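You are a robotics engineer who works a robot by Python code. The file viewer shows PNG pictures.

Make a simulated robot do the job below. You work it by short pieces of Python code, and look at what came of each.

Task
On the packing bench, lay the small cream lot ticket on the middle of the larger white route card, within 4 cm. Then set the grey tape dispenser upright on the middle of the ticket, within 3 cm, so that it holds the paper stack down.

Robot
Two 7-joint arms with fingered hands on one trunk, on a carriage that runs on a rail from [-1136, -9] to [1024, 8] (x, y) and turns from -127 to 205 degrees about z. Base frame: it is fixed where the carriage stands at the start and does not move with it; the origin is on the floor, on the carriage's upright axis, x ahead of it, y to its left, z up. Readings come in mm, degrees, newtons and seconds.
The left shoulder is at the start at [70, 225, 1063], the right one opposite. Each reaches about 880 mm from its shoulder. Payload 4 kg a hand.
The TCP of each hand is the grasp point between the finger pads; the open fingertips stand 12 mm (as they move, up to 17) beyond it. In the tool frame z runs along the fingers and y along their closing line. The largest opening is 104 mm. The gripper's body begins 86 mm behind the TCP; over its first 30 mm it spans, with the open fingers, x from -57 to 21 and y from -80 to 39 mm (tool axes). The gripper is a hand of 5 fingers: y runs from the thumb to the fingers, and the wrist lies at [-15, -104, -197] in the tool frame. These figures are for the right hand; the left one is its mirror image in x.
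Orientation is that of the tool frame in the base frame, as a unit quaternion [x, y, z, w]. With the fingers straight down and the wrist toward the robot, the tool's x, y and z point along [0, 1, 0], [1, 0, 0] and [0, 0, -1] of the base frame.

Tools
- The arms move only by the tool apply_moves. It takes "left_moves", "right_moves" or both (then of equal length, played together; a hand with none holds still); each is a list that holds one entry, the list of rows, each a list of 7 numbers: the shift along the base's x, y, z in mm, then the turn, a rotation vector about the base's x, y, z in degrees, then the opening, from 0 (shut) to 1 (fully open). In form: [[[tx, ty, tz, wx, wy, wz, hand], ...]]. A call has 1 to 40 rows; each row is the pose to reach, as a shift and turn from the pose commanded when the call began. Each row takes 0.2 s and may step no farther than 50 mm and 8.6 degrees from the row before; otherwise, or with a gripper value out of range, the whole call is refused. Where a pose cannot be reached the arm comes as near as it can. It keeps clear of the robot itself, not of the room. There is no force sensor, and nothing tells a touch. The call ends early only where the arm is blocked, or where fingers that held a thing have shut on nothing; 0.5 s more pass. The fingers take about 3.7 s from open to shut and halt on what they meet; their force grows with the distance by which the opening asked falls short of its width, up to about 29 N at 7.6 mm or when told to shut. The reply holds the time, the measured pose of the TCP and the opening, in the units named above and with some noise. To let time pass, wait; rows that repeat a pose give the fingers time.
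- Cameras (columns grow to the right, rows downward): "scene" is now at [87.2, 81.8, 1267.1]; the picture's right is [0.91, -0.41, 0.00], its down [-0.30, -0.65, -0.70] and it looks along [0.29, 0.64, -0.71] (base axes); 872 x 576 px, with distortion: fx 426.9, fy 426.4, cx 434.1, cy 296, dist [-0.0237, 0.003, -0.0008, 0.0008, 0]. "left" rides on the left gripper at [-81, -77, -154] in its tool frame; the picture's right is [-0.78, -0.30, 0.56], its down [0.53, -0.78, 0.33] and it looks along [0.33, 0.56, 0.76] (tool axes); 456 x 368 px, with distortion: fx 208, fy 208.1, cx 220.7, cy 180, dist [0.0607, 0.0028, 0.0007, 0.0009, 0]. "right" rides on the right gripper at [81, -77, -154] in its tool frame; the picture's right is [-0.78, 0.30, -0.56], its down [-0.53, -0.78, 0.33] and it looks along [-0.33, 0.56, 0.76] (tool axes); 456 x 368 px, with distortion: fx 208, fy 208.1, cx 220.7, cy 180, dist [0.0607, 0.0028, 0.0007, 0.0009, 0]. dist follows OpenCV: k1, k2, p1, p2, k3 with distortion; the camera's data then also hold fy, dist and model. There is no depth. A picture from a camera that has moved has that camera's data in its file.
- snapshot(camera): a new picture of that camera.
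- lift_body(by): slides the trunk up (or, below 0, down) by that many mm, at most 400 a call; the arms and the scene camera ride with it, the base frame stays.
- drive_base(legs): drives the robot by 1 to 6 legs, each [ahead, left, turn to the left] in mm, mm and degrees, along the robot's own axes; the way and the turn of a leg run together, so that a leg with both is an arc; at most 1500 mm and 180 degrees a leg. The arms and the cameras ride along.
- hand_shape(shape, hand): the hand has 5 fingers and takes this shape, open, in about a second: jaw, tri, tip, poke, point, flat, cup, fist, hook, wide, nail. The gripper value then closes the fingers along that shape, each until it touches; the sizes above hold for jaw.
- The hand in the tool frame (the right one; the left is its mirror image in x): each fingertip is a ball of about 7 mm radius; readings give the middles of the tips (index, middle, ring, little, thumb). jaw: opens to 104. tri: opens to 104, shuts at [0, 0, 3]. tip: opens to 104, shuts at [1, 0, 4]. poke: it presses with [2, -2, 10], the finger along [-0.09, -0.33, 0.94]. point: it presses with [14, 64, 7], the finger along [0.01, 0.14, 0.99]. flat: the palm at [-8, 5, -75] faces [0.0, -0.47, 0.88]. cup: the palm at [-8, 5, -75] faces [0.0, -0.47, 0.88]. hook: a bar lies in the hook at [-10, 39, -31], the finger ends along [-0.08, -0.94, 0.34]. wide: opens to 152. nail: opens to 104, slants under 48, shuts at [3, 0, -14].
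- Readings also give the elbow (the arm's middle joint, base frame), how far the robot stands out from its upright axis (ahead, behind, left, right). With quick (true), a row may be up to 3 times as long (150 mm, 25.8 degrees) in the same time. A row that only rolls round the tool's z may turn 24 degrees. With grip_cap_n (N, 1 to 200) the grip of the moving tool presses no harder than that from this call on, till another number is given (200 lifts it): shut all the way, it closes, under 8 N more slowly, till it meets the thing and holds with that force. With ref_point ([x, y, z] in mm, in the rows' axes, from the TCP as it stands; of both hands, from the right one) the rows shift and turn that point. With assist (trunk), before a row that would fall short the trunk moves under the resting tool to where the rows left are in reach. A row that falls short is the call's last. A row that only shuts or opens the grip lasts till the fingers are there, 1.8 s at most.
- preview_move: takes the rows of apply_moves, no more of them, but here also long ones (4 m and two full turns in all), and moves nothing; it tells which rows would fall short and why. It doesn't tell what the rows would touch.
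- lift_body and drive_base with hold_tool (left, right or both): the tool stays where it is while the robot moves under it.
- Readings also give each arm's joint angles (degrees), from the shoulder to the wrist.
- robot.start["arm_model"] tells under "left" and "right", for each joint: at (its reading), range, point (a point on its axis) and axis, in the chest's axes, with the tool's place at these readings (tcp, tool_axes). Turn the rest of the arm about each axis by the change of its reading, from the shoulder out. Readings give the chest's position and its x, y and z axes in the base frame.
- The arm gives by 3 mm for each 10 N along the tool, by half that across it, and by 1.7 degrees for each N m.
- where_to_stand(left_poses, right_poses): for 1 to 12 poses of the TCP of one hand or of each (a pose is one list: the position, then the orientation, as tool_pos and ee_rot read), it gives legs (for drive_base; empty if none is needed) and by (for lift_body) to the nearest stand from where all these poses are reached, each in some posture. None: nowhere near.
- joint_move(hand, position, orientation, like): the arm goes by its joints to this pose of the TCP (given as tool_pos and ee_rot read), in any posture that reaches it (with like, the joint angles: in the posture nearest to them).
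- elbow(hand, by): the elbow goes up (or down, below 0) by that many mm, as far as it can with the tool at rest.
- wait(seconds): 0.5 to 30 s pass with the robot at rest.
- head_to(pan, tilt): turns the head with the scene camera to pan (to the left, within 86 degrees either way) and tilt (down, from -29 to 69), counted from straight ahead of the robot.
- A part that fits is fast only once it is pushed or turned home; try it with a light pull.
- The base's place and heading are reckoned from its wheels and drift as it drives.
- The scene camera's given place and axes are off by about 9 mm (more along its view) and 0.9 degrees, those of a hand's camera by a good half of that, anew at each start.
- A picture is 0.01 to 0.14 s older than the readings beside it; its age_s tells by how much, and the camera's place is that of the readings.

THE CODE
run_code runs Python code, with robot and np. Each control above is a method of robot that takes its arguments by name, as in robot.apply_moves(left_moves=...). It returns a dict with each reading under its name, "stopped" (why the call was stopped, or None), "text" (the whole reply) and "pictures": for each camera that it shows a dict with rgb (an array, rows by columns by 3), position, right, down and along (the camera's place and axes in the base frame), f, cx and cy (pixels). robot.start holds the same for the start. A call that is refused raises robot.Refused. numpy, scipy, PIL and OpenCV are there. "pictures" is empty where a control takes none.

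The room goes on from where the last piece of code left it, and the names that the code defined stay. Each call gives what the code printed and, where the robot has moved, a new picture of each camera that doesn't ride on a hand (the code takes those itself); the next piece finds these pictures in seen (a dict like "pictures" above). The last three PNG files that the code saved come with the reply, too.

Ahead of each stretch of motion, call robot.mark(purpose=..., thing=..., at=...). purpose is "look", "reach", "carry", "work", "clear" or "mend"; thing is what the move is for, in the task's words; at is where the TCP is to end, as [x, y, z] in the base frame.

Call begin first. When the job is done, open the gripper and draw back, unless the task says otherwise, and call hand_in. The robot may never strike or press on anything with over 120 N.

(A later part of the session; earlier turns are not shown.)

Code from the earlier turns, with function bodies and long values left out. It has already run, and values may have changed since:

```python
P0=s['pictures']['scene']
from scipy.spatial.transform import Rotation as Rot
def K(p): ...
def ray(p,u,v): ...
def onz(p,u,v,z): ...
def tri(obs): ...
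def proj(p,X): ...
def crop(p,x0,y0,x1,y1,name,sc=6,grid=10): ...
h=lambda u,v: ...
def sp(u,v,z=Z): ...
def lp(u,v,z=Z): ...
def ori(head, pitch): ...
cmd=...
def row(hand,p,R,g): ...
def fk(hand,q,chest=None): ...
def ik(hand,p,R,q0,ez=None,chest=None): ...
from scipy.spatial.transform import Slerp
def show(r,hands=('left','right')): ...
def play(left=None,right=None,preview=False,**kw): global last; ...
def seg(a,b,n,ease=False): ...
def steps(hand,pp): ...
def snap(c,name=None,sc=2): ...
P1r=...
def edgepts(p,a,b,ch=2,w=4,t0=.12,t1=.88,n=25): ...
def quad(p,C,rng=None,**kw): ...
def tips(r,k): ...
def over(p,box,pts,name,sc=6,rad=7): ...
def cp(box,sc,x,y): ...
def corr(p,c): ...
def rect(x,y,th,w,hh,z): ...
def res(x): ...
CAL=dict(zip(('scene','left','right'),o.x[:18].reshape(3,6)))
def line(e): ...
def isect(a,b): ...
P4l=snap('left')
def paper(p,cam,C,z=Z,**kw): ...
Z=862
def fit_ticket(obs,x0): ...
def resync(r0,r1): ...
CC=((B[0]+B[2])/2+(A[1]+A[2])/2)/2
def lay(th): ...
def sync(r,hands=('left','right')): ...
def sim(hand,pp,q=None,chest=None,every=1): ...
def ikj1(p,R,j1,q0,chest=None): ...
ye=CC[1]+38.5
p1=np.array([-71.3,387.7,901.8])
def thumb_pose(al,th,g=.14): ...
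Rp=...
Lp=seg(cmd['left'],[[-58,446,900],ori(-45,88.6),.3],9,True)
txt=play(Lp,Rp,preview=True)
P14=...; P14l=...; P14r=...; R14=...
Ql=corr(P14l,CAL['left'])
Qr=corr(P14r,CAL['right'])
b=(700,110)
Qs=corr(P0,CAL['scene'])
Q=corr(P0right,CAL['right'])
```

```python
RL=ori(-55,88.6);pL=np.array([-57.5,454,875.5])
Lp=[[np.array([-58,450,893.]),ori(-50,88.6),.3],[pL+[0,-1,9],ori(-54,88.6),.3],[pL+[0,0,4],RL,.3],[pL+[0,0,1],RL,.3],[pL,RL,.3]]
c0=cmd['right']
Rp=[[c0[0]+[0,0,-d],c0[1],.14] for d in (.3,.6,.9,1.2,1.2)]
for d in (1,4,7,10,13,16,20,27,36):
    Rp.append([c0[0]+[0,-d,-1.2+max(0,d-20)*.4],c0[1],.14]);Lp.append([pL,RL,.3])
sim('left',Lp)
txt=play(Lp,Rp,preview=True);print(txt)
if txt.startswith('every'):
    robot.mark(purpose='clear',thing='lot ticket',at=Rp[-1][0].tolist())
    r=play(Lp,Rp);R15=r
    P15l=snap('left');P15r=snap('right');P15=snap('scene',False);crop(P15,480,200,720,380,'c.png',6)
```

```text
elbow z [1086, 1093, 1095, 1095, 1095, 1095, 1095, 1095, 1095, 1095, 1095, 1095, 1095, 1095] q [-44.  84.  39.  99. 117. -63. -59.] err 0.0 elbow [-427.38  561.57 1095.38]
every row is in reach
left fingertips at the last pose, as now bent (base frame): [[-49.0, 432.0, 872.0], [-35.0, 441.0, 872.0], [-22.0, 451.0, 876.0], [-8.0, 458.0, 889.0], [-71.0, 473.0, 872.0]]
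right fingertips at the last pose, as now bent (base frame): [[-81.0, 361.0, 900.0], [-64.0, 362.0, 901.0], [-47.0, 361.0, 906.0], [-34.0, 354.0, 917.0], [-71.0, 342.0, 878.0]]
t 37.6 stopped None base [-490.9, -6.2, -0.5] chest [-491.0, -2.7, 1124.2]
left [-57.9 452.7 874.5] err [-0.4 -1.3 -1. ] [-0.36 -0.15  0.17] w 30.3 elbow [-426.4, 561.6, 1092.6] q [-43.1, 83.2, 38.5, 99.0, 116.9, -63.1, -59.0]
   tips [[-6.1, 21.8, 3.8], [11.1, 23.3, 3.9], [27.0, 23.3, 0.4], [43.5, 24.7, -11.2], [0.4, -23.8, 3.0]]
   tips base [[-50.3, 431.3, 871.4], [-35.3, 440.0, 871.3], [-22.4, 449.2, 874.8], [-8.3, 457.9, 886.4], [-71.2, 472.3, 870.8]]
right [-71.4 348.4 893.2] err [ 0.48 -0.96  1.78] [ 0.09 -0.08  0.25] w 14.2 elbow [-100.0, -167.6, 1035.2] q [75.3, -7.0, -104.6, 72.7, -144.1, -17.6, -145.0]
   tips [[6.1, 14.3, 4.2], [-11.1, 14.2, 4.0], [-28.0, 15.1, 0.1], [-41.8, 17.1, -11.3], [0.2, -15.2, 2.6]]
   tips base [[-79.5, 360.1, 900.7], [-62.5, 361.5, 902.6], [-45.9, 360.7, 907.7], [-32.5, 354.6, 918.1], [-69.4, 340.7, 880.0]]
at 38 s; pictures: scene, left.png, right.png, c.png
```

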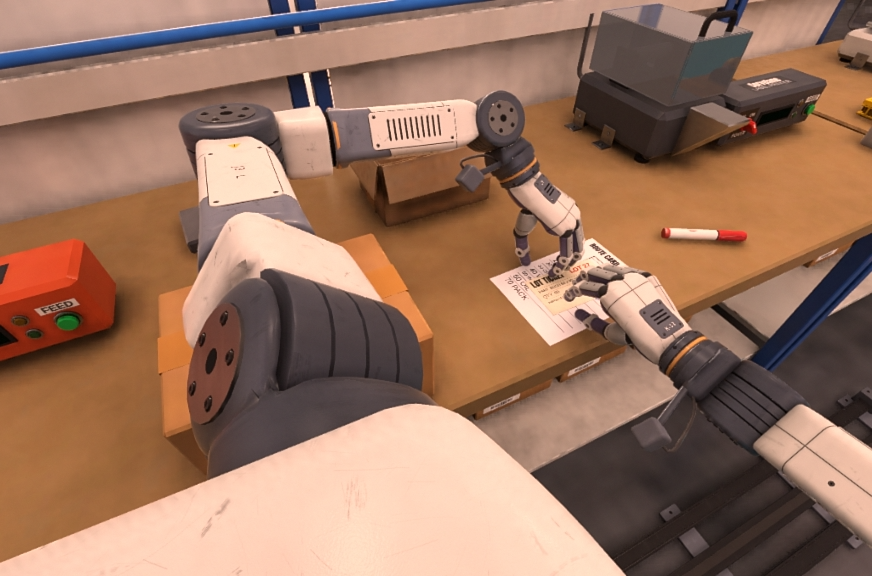

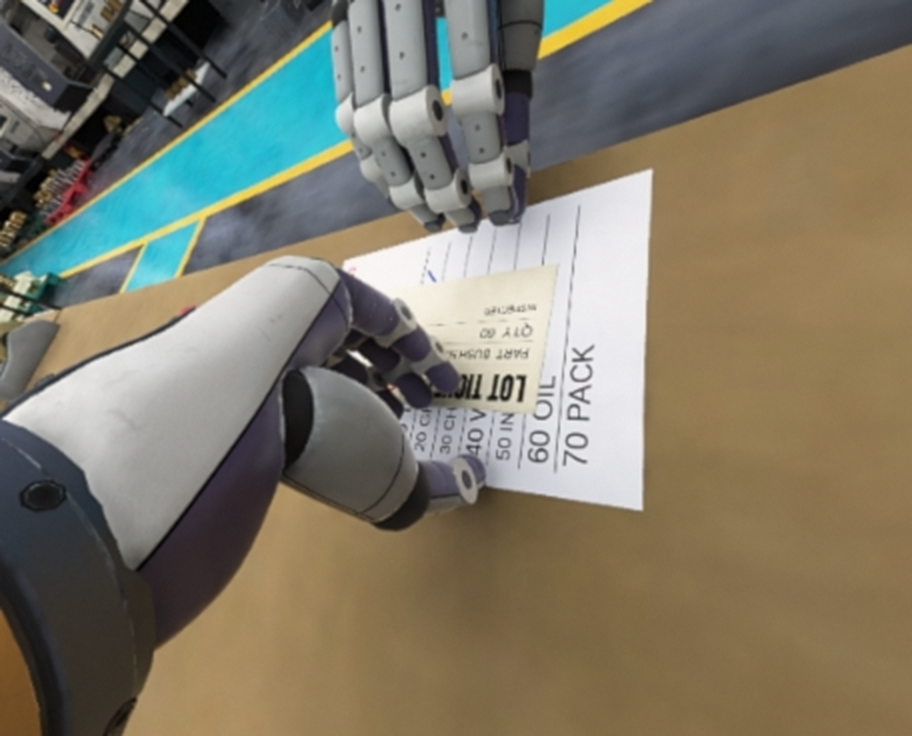

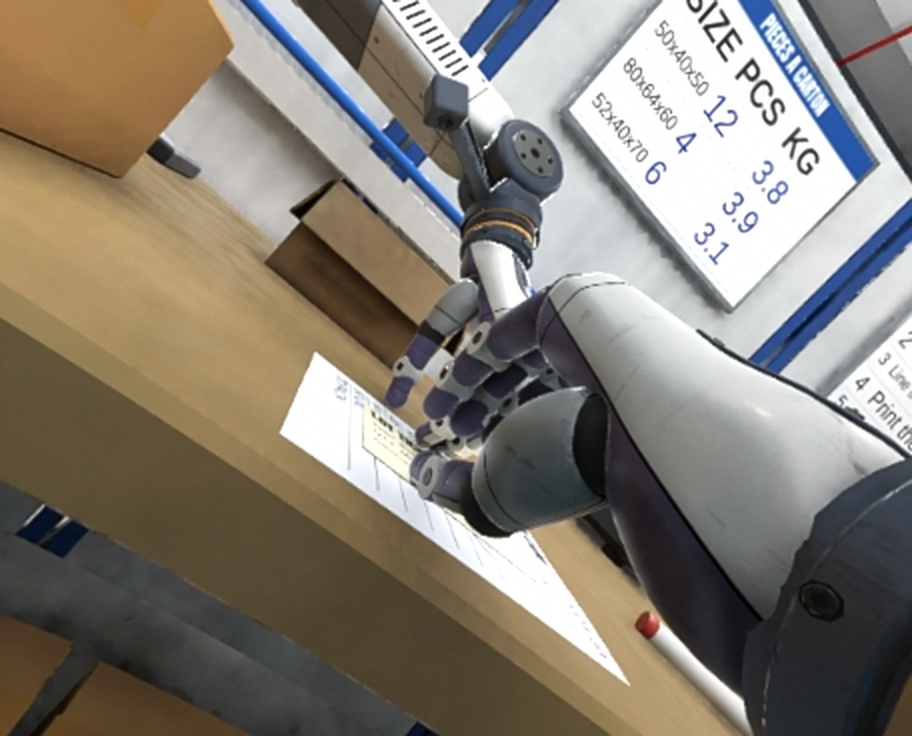

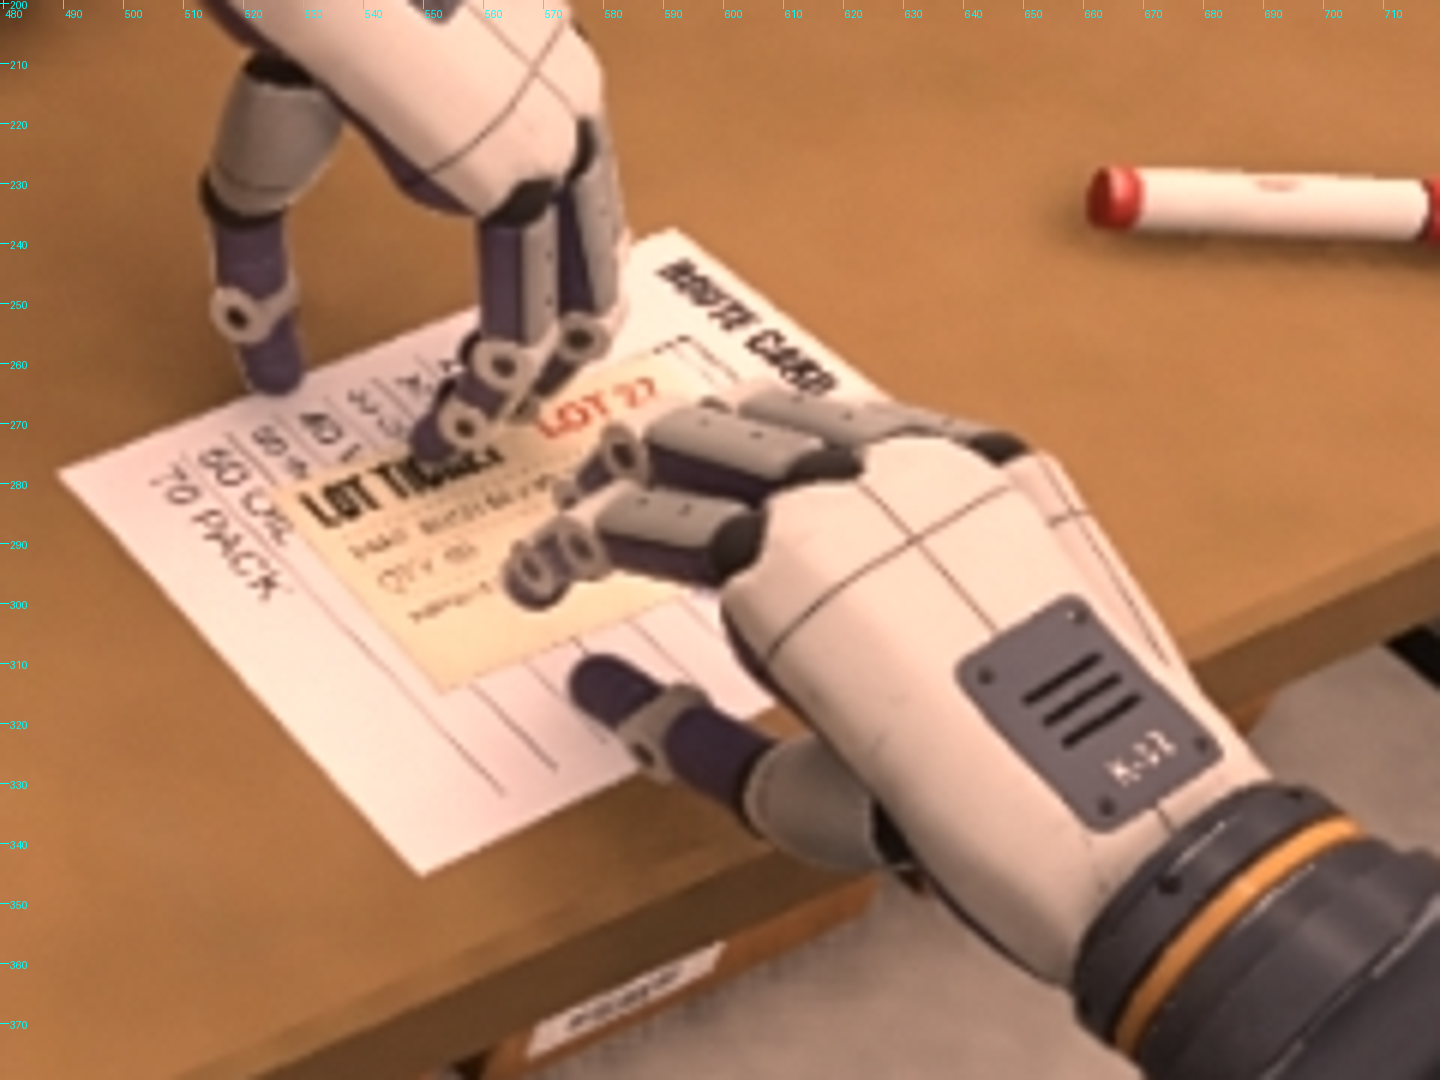

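```python
for cz in (1124,1200,1260,1320):
  for bx in (-490,-560):
    for hd in (0,-90):
        ch=[bx,-3,cz];q=np.array([-43,60,40,110,70 if hd==0 else 130,-55,20 if hd==0 else -100.]);out=[]
        for j1 in (-55,-45,-35,-25,-15):
            q,e=ikj1(np.array([-31,395,895.]),ori(hd,90),j1,q,ch);out.append((j1,e.round(0).tolist(),int(q[1])))
        print(cz,bx,hd,out)
```

```text
1124 -490 0 [(-55, [-417.0, 562.0, 1110.0], 86), (-45, [-417.0, 562.0, 1105.0], 85), (-35, [-418.0, 561.0, 1097.0], 84), (-25, [-419.0, 560.0, 1083.0], 82), (-15, [-419.0, 555.0, 1055.0], 77)]
1124 -490 -90 [(-55, [-323.0, 545.0, 1174.0], 106), (-45, [-314.0, 536.0, 1204.0], 111), (-35, [-288.0, 495.0, 1278.0], 126), (-25, [-338.0, 526.0, 1253.0], 116), (-15, [-380.0, 552.0, 1198.0], 103)]
1124 -560 0 [(-55, [-415.0, 552.0, 1159.0], 101), (-45, [-411.0, 549.0, 1179.0], 104), (-35, [-402.0, 538.0, 1216.0], 110), (-25, [-396.0, 510.0, 1279.0], 122), (-15, [-447.0, 550.0, 1207.0], 105)]
1124 -560 -90 [(-55, [-305.0, 487.0, 1231.0], 127), (-45, [-296.0, 448.0, 1290.0], 138), (-35, [-345.0, 478.0, 1296.0], 131), (-25, [-399.0, 515.0, 1271.0], 120), (-15, [-446.0, 548.0, 1211.0], 106)]
1200 -490 0 [(-55, [-399.0, 562.0, 1195.0], 90), (-45, [-398.0, 562.0, 1196.0], 90), (-35, [-397.0, 562.0, 1199.0], 91), (-25, [-385.0, 560.0, 1228.0], 96), (-15, [-407.0, 561.0, 1171.0], 85)]
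1200 -490 -90 [(-55, [-277.0, 521.0, 1277.0], 117), (-45, [-262.0, 494.0, 1330.0], 126), (-35, [-317.0, 527.0, 1312.0], 116), (-25, [-370.0, 553.0, 1261.0], 103), (-15, [-403.0, 562.0, 1186.0], 88)]
1200 -560 0 [(-55, [-379.0, 539.0, 1256.0], 109), (-45, [-338.0, 500.0, 1324.0], 124), (-35, [-376.0, 516.0, 1328.0], 120), (-25, [-442.0, 554.0, 1257.0], 102), (-15, [-482.0, 559.0, 1153.0], 82)]
1200 -560 -90 [(-55, [-266.0, 442.0, 1332.0], 139), (-45, [-313.0, 472.0, 1349.0], 132), (-35, [-370.0, 510.0, 1336.0], 121), (-25, [-429.0, 547.0, 1283.0], 107), (-15, [-470.0, 562.0, 1199.0], 90)]
1260 -490 0 [(-55, [-344.0, 553.0, 1290.0], 102), (-45, [-310.0, 534.0, 1342.0], 113), (-35, [-381.0, 560.0, 1280.0], 96), (-25, [-429.0, 556.0, 1194.0], 79), (-15, [-438.0, 529.0, 1114.0], 64)]
1260 -490 -90 [(-55, [-229.0, 482.0, 1369.0], 130), (-45, [-286.0, 516.0, 1366.0], 120), (-35, [-348.0, 548.0, 1327.0], 106), (-25, [-399.0, 562.0, 1257.0], 91), (-15, [-421.0, 553.0, 1178.0], 76)]
1260 -560 0 [(-55, [-279.0, 459.0, 1384.0], 135), (-45, [-342.0, 504.0, 1380.0], 123), (-35, [-420.0, 549.0, 1324.0], 105), (-25, [-485.0, 560.0, 1222.0], 84), (-15, [-506.0, 533.0, 1123.0], 66)]
1260 -560 -90 [(-55, [-277.0, 457.0, 1385.0], 136), (-45, [-332.0, 494.0, 1390.0], 126), (-35, [-398.0, 535.0, 1356.0], 112), (-25, [-458.0, 560.0, 1280.0], 95), (-15, [-488.0, 555.0, 1189.0], 78)]
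1320 -490 0 [(-55, [-277.0, 521.0, 1396.0], 118), (-45, [-363.0, 557.0, 1348.0], 100), (-35, [-437.0, 557.0, 1261.0], 80), (-25, [-466.0, 527.0, 1175.0], 63), (-15, [-455.0, 489.0, 1112.0], 51)]
1320 -490 -90 [(-55, [-248.0, 500.0, 1416.0], 125), (-45, [-317.0, 538.0, 1395.0], 111), (-35, [-386.0, 561.0, 1334.0], 95), (-25, [-429.0, 556.0, 1253.0], 79), (-15, [-437.0, 532.0, 1179.0], 65)]
1320 -560 0 [(-55, [-299.0, 482.0, 1429.0], 130), (-45, [-383.0, 535.0, 1399.0], 112), (-35, [-475.0, 562.0, 1307.0], 89), (-25, [-525.0, 538.0, 1197.0], 68), (-15, [-524.0, 493.0, 1117.0], 52)]
1320 -560 -90 [(-55, [-291.0, 473.0, 1435.0], 132), (-45, [-357.0, 517.0, 1425.0], 119), (-35, [-433.0, 555.0, 1366.0], 101), (-25, [-489.0, 559.0, 1274.0], 83), (-15, [-505.0, 535.0, 1187.0], 67)]
at 38 s; pictures: none, as the robot has not moved
```

```python
robot.mark(purpose='clear',thing='lot ticket',at=(cmd['left'][0]+[0,0,140]).tolist())
r=robot.lift_body(by=140);last=r
for k in cmd: cmd[k][0]=cmd[k][0]+[0,0,140]
show(r);R16=r
P16l=snap('left');P16r=snap('right');P16=snap('scene',False);crop(P16,460,240,680,400,'c.png',6)
```

```text
t 40.0 stopped None base [-490.8, -6.2, -0.5] chest [-491.3, -3.3, 1264.4]
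left [ -57.6  454.4 1015.7] err [-0.1  0.4  0.2] [-0.36 -0.15  0.17] w 30.3 elbow [-428.3, 559.2, 1230.3] q [-43.9, 83.2, 39.3, 99.2, 116.9, -63.1, -59.0]
   tips [[-6.1, 21.8, 3.8], [11.1, 23.3, 3.9], [27.0, 23.3, 0.4], [43.5, 24.7, -11.2], [0.4, -23.8, 3.0]]
   tips base [[-50.0, 433.0, 1012.6], [-35.0, 441.7, 1012.5], [-22.1, 450.9, 1016.0], [-8.0, 459.6, 1027.6], [-70.9, 474.0, 1012.0]]
right [ -72.8  349.1 1031.3] err [-0.92 -0.26 -0.12] [ 0.04 -0.03  0.14] w 14.2 elbow [-97.6, -166.3, 1173.9] q [75.4, -7.0, -104.8, 72.9, -143.3, -17.5, -145.6]
   tips [[6.1, 14.3, 4.2], [-11.1, 14.2, 4.0], [-28.0, 15.1, 0.1], [-41.8, 17.1, -11.3], [0.2, -15.2, 2.6]]
   tips base [[-80.9, 360.8, 1038.8], [-63.9, 362.2, 1040.7], [-47.3, 361.4, 1045.8], [-33.9, 355.2, 1056.1], [-70.8, 341.4, 1018.1]]
at 40 s; pictures: scene, left.png, right.png, c.png
```

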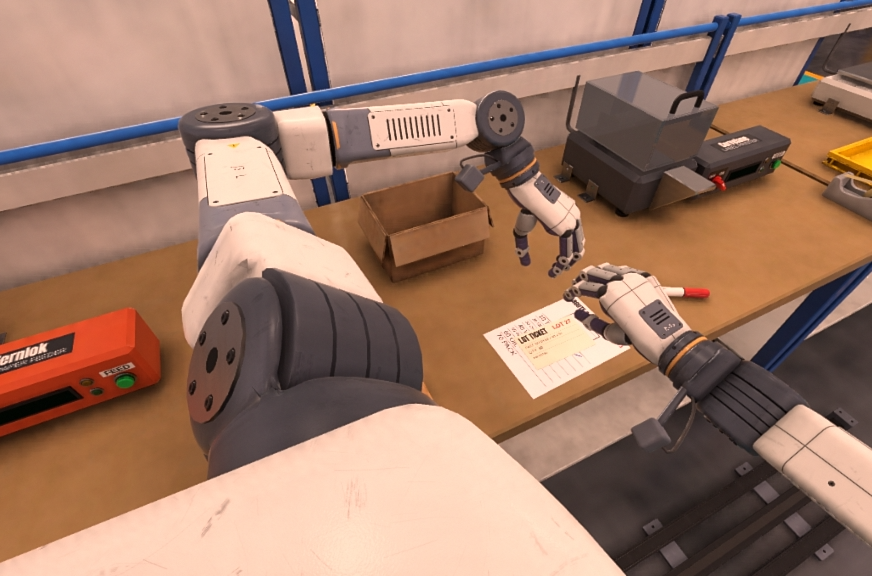

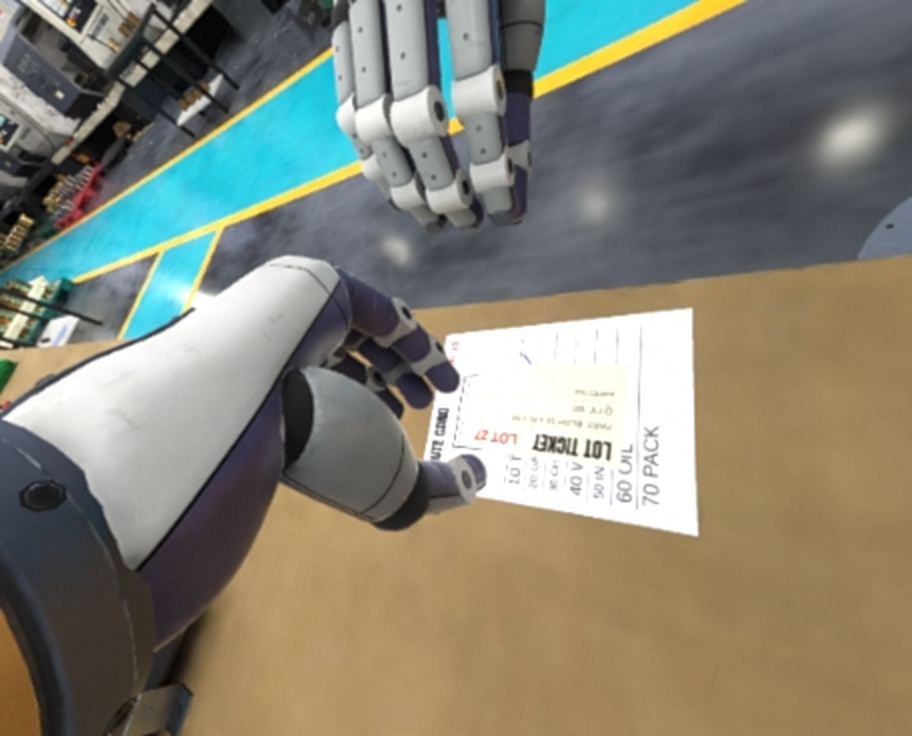

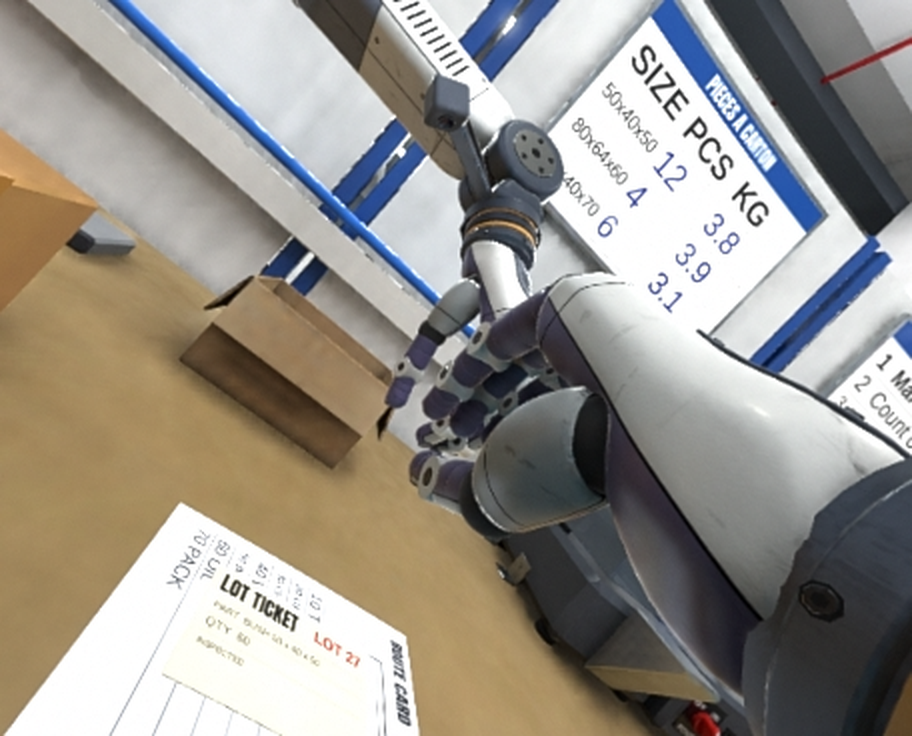

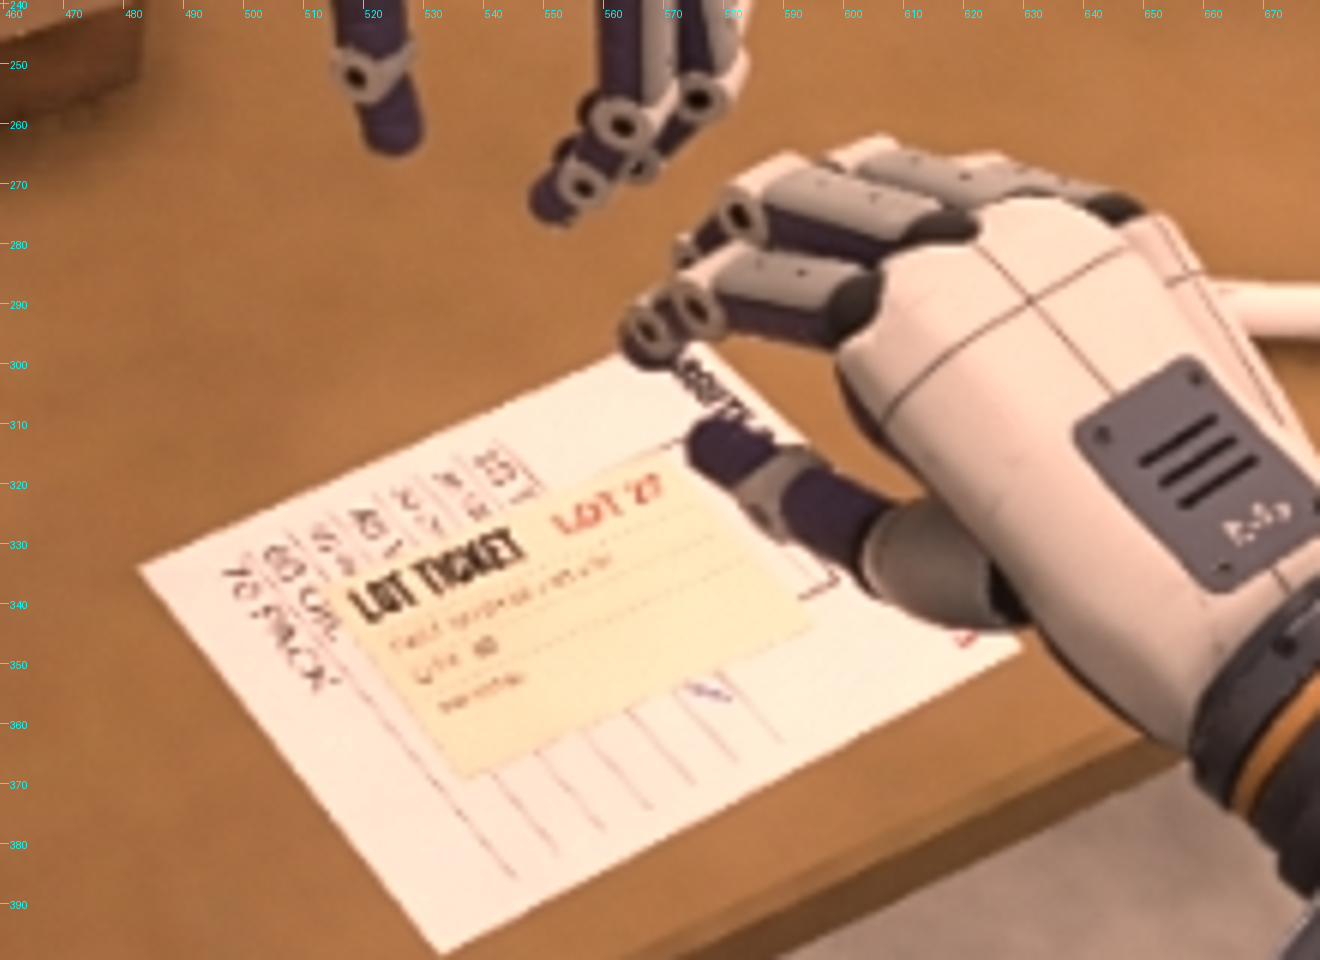

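```python
b=(460,240);Qs=corr(P16,CAL['scene'])
Cd=[onz(Qs,*cp(b,6,*u),Z) for u in ((135,568),(441,956),(1024,648))];Tk=[onz(Qs,*cp(b,6,*u),Z+1) for u in ((320,590),(464,780),(818,623))]
TC=(Tk[0]+Tk[2])/2;print(Cd,(Cd[0]+Cd[2])/2,Tk,TC)
robot.mark(purpose='reach',thing='tape dispenser',at=[802,454,1015])
r0=last;r=robot.drive_base(legs=[[860,0,0]]);last=r
def shift(r0,r1):
    for k in cmd: cmd[k][0]=cmd[k][0]+(np.array(r1[k+'_tool_pos'])-r0[k+'_tool_pos'])*[1,1,0]
shift(r0,r);show(r);R17=r
P17l=snap('left');P17r=snap('right');P17=snap('scene',False);crop(P17,530,210,700,350,'c.png',8)
```

```text
[array([-137.38,  473.86,  862.  ]), array([-128.8 ,  325.25,  862.  ]), array([ 80.53, 337.  , 862.  ])] [-28.43 405.43 862.  ] [array([-92.64, 442.48, 863.  ]), array([-92.42, 368.34, 863.  ]), array([ 31.86, 369.53, 863.  ])] [-30.39 406.   863.  ]
t 45.0 stopped None base [356.1, 1.7, -0.1] chest [360.3, 1.1, 1263.9]
left [ 793.7  460.2 1014.3] err [-0.1  0.4 -1.2] [-0.28 -0.    0.27] w 30.3 elbow [424.0, 566.5, 1233.3] q [-43.8, 83.2, 39.4, 99.2, 116.9, -63.1, -58.9]
   tips [[-6.1, 21.8, 3.8], [11.1, 23.3, 3.9], [27.0, 23.3, 0.4], [43.5, 24.7, -11.2], [0.4, -23.8, 3.0]]
   tips base [[801.4, 438.8, 1011.1], [816.3, 447.5, 1011.0], [829.2, 456.8, 1014.5], [843.3, 465.4, 1026.1], [780.3, 479.8, 1010.6]]
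right [ 776.9  355.  1033.7] err [-0.92 -0.26  2.28] [ 0.05 -0.14  0.09] w 14.2 elbow [753.7, -162.8, 1173.6] q [75.4, -7.0, -104.8, 72.9, -143.3, -17.5, -145.6]
   tips [[6.1, 14.3, 4.2], [-11.1, 14.2, 4.0], [-28.0, 15.1, 0.1], [-41.8, 17.1, -11.3], [0.2, -15.2, 2.6]]
   tips base [[768.8, 366.7, 1041.2], [785.8, 368.1, 1043.1], [802.4, 367.3, 1048.2], [815.8, 361.1, 1058.6], [778.9, 347.3, 1020.5]]
at 45 s; pictures: scene, left.png, right.png, c.png
```

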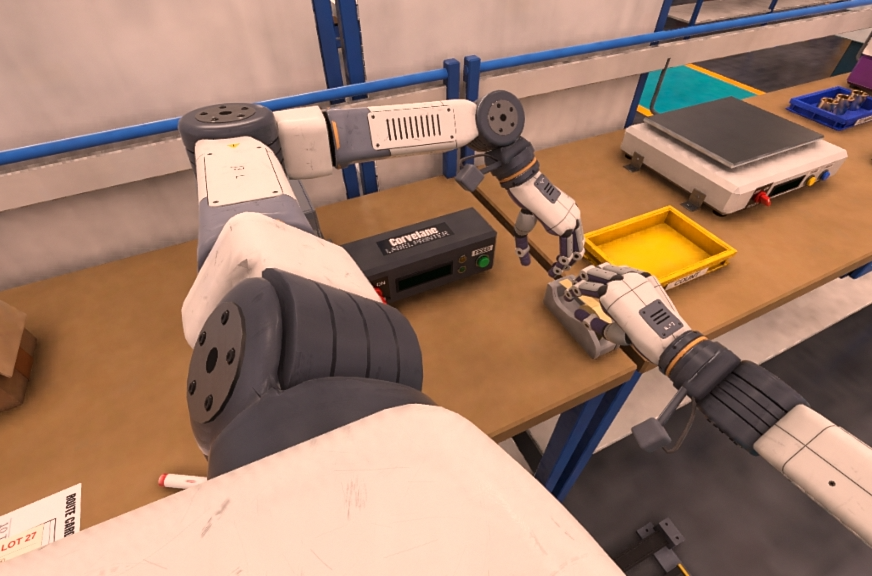

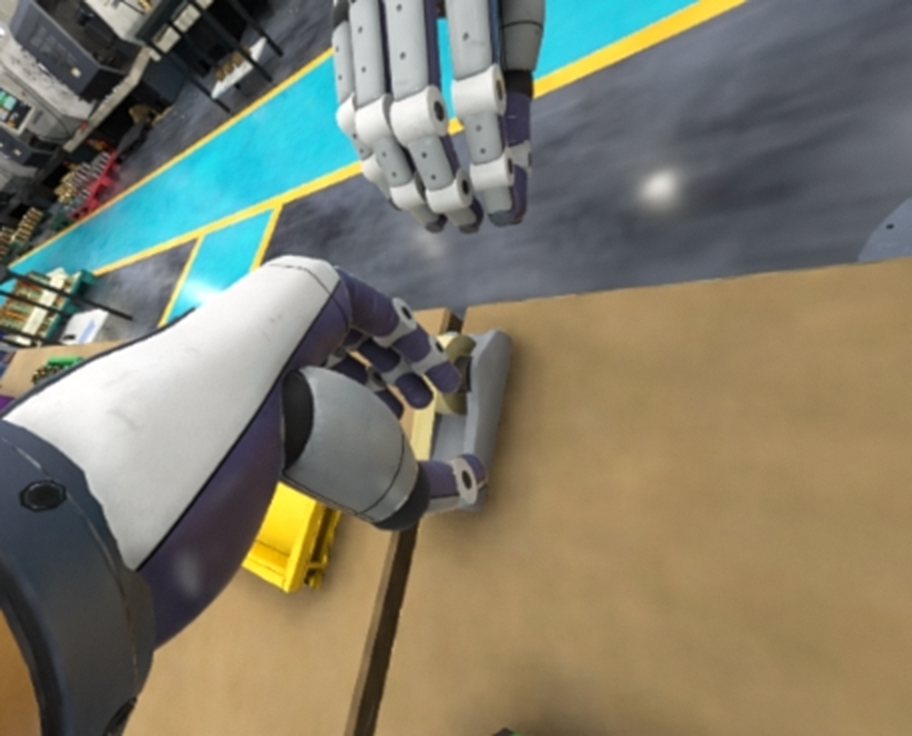

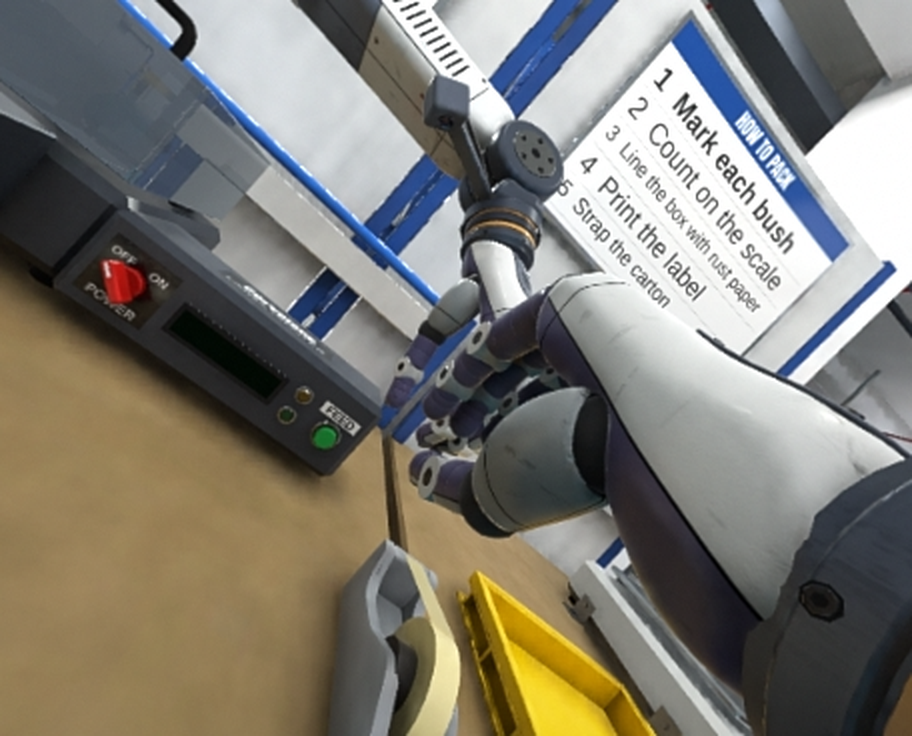

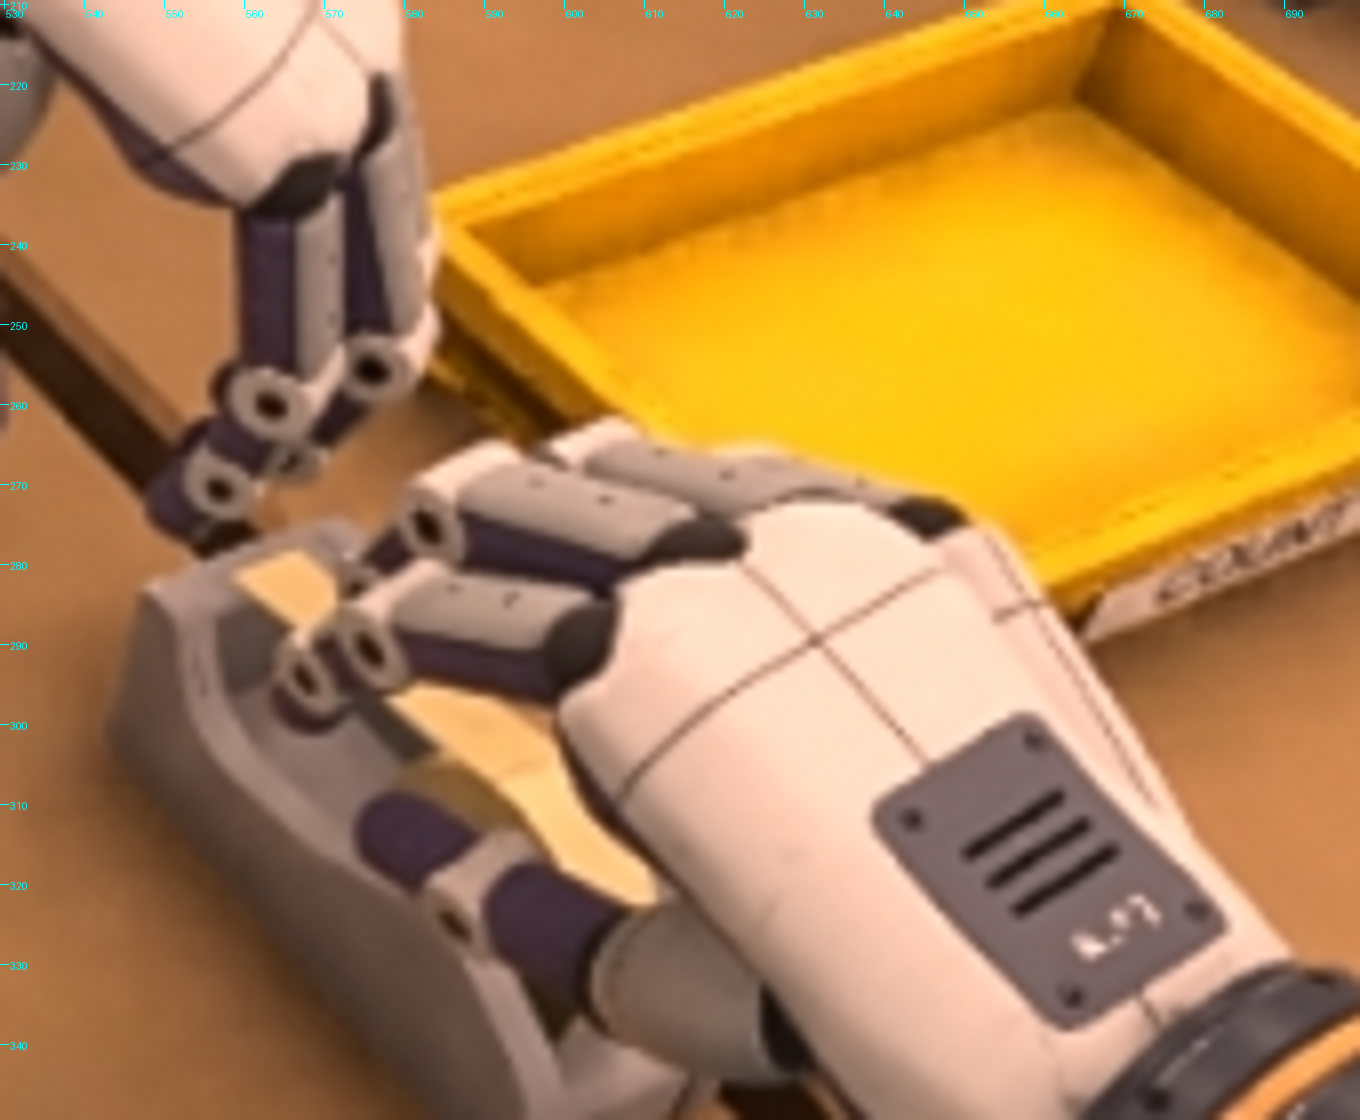

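```python
crop(P17,520,265,650,375,'c.png',9)
b=(530,210);Qs=corr(P17,CAL['scene']);Ql=corr(P17l,CAL['left']);Qr=corr(P17r,CAL['right'])
print('scene bottom',[onz(Qs,*cp(b,8,*u),861) for u in ((105,742),(440,1119))])
print('left bottom',[onz(Ql,*h(*u),861) for u in ((513,342),(497,440))])
print('right bottom',[onz(Qr,*h(*u),861) for u in ((341,593),(328,735))])
print('top far-left',tri([(Qs,*cp(b,8,145,587)),(Qr,*h(386,541))]))
print('top far-right',tri([(Qs,*cp(b,8,338,520)),(Qr,*h(433,570))]))
def onx(p,u,v,x):
    o,d=ray(p,u,v);return o+d*(x-o[0])/d[0]
Q=corr(P0,CAL['scene'])
print('profile',[onx(Q,*cp((700,110),7,*u),858)[1:].round(0).tolist() for u in ((185,390),(275,210),(320,225),(345,355),(490,405),(660,415),(745,520),(765,620),(715,685))])
print('roll top',onx(Q,*cp((700,110),7,700,285),873))
Q=corr(P4l,CAL['left'])
print('profile',[onx(Q,*cp((70,45),11,*u),853)[1:].round(0).tolist() for u in ((410,905),(125,745),(175,700),(360,690),(450,530),(480,300),(720,225),(860,325))])
print('tray',onz(Qs,*cp(b,8,420,375),863),onz(Ql,*h(320,585),863))
```

```text
scene bottom [array([857.39, 499.3 , 861.  ]), array([858.19, 374.81, 861.  ])]
left bottom [array([856.78, 351.66, 861.  ]), array([854.98, 440.13, 861.  ])]
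right bottom [array([855.23, 489.32, 861.  ]), array([856.1 , 385.34, 861.  ])]
top far-left (array([860.29, 501.92, 909.61]), [0.10210382557183194, 0.10210382557150678])
top far-right (array([907.95, 495.92, 916.22]), [0.4384991787207971, 0.43849917872103866])
profile [[496.0, 863.0], [497.0, 912.0], [485.0, 913.0], [464.0, 889.0], [427.0, 894.0], [393.0, 909.0], [365.0, 897.0], [350.0, 880.0], [350.0, 862.0]]
roll top [873.   407.32 930.95]
profile [[494.0, 861.0], [494.0, 912.0], [481.0, 910.0], [461.0, 889.0], [426.0, 893.0], [390.0, 910.0], [352.0, 888.0], [349.0, 862.0]]
tray [1008.78  572.86  863.  ] [1012.41  594.92  863.  ]
at 45 s; pictures: c.png
```

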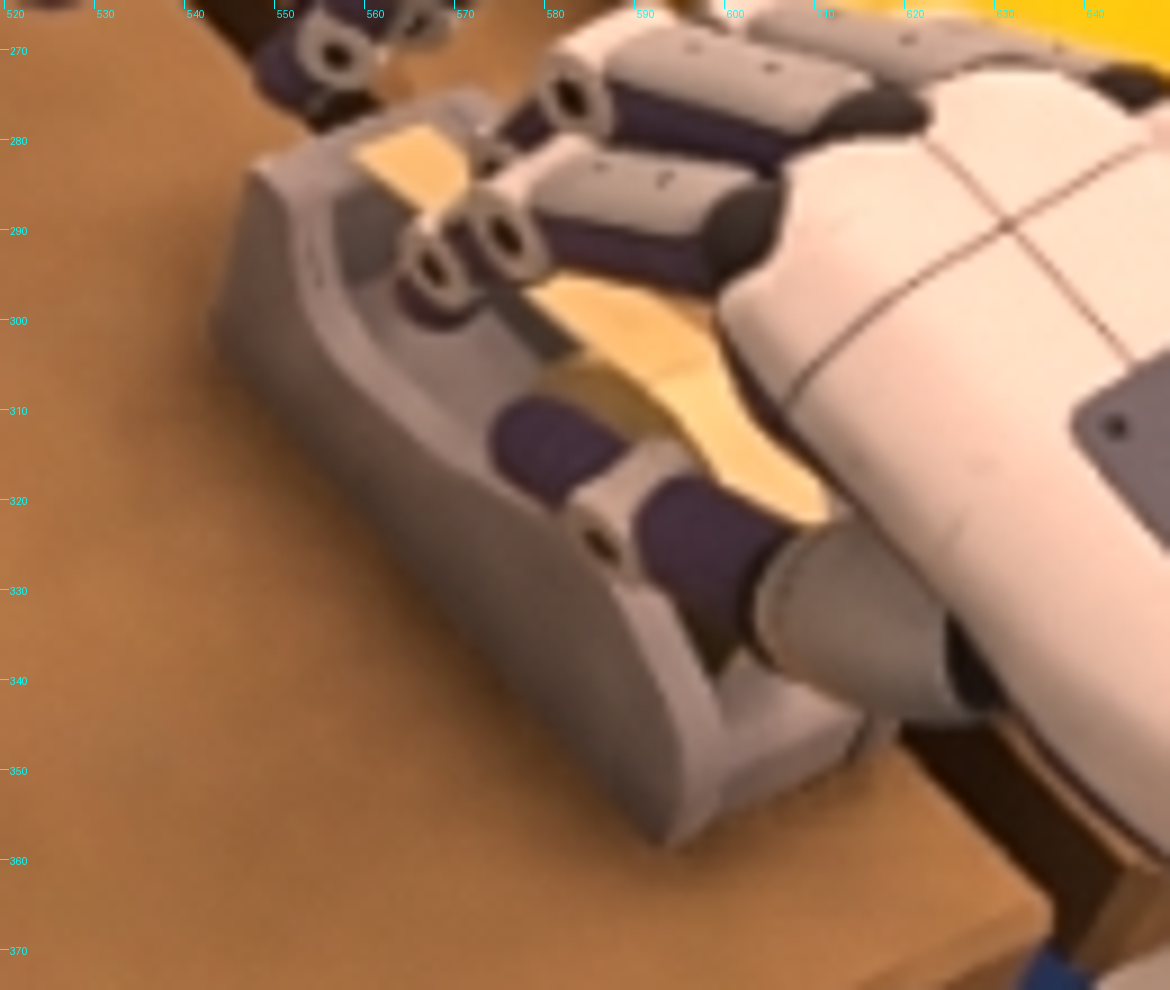

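```python
print(onz(Qs,*cp((520,265),9,668,848),861),onz(Qs,*cp((520,265),9,880,750),861))
RD=ori(0,90);pD=np.array([883.5,420.5,882.5]);c0=cmd['left']
def bez(P,t):
    P=[np.array(p,float) for p in P]
    while len(P)>1: P=[a*(1-t)+b_*t for a,b_ in zip(P,P[1:])]
    return P[0]
sl=Slerp([0,1],Rot.concatenate([c0[1],RD]))
Lp=[[bez([c0[0],[870,428,1022],[pD[0],pD[1],1005],[pD[0],pD[1],955]],t),sl(min(1,t*1.12)),.8] for t in np.linspace(0,1,12)[1:]]
Lp+=[[np.array([pD[0],pD[1],z]),RD,.8] for z in (936,917,900,888,pD[2])]
Rp=seg(cmd['right'],[[790,110,1050],ori(75,45),.14],9,True);Rp+=[Rp[-1]]*(len(Lp)-9)
print(steps('left',Lp),steps('right',Rp));sim('left',Lp);sim('right',Rp)
txt=play(Lp,Rp,preview=True);print(txt)
```

```text
[859.75 352.15 861.  ] [911.84 352.87 861.  ]
(np.float64(20.924698091933053), np.float64(5.601672464541982)) (np.float64(34.11891674906831), np.float64(3.0451531276194594))
  elbow z [1247, 1258, 1266, 1273, 1280, 1286, 1291, 1295, 1297, 1298, 1297, 1295, 1294, 1300, 1305, 1308] q [-66. 115.  23. 102.  33. -21.  82.] err 0.0 elbow [ 575.46  530.93 1308.41]
  elbow z [1167, 1158, 1147, 1135, 1126, 1121, 1119, 1119, 1121, 1121, 1121, 1121, 1121, 1121, 1121, 1121] q [  59.   37.  -84.  118. -147.   10. -150.] err 0.0 elbow [ 675.73 -411.97 1121.14]
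every row is in reach
left fingertips at the last pose, as now bent (base frame): [[905.0, 415.0, 879.0], [906.0, 432.0, 879.0], [906.0, 448.0, 883.0], [908.0, 464.0, 895.0], [860.0, 421.0, 879.0]]
right fingertips at the last pose, as now bent (base frame): [[788.0, 125.0, 1058.0], [805.0, 120.0, 1058.0], [820.0, 113.0, 1061.0], [832.0, 103.0, 1071.0], [789.0, 102.0, 1038.0]]
at 45 s; pictures: scene
```

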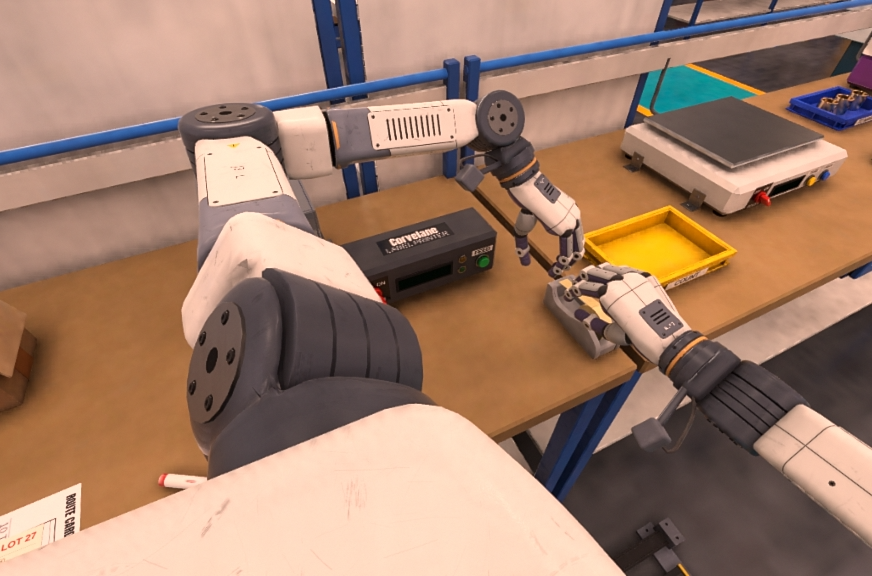

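```python
Rp=seg(cmd['right'],[[785,170,1045],ori(85,40),.14],8,True);Rp+=[Rp[-1]]*(len(Lp)-8)
txt=play(Lp,Rp,preview=True)
if txt.startswith('every'):
    robot.mark(purpose='reach',thing='tape dispenser',at=pD.tolist())
    r=play(Lp,Rp);R18=r
    P18l=snap('left');P18r=snap('right');P18=snap('scene',False);crop(P18,500,230,670,380,'c.png',7)
else: print(txt)
```

```text
t 48.7 stopped None base [356.1, 1.6, -0.1] chest [361.3, 3.6, 1262.3]
left [884.1 420.5 883.7] err [0.6 0.  1.2] [-0.16 -0.16  0.08] w 85.1 elbow [572.7, 531.5, 1305.2] q [-65.9, 114.3, 23.6, 102.4, 33.9, -21.2, 80.8]
   tips [[-6.1, 47.7, 3.9], [10.9, 48.5, 3.3], [27.0, 49.0, -0.6], [42.7, 50.2, -15.3], [-0.3, -50.0, 2.7]]
   tips base [[931.8, 414.5, 880.0], [932.6, 431.5, 880.5], [933.1, 447.6, 884.4], [934.2, 463.3, 899.0], [834.1, 420.1, 880.9]]
right [ 784.9  169.9 1044.4] err [-0.1 -0.1 -0.6] [-0.06 -0.13  0.13] w 14.2 elbow [719.3, -357.8, 1143.6] q [68.4, 26.8, -95.2, 106.3, -142.3, -6.2, -151.0]
   tips [[6.4, 14.4, 4.3], [-11.1, 14.2, 4.0], [-28.0, 15.1, 0.1], [-41.8, 17.1, -11.3], [0.2, -15.2, 2.6]]
   tips base [[779.6, 183.0, 1052.6], [797.0, 181.1, 1052.7], [813.6, 177.3, 1056.0], [826.7, 168.7, 1064.9], [784.1, 162.2, 1031.1]]
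at 49 s; pictures: scene, left.png, right.png, c.png
```

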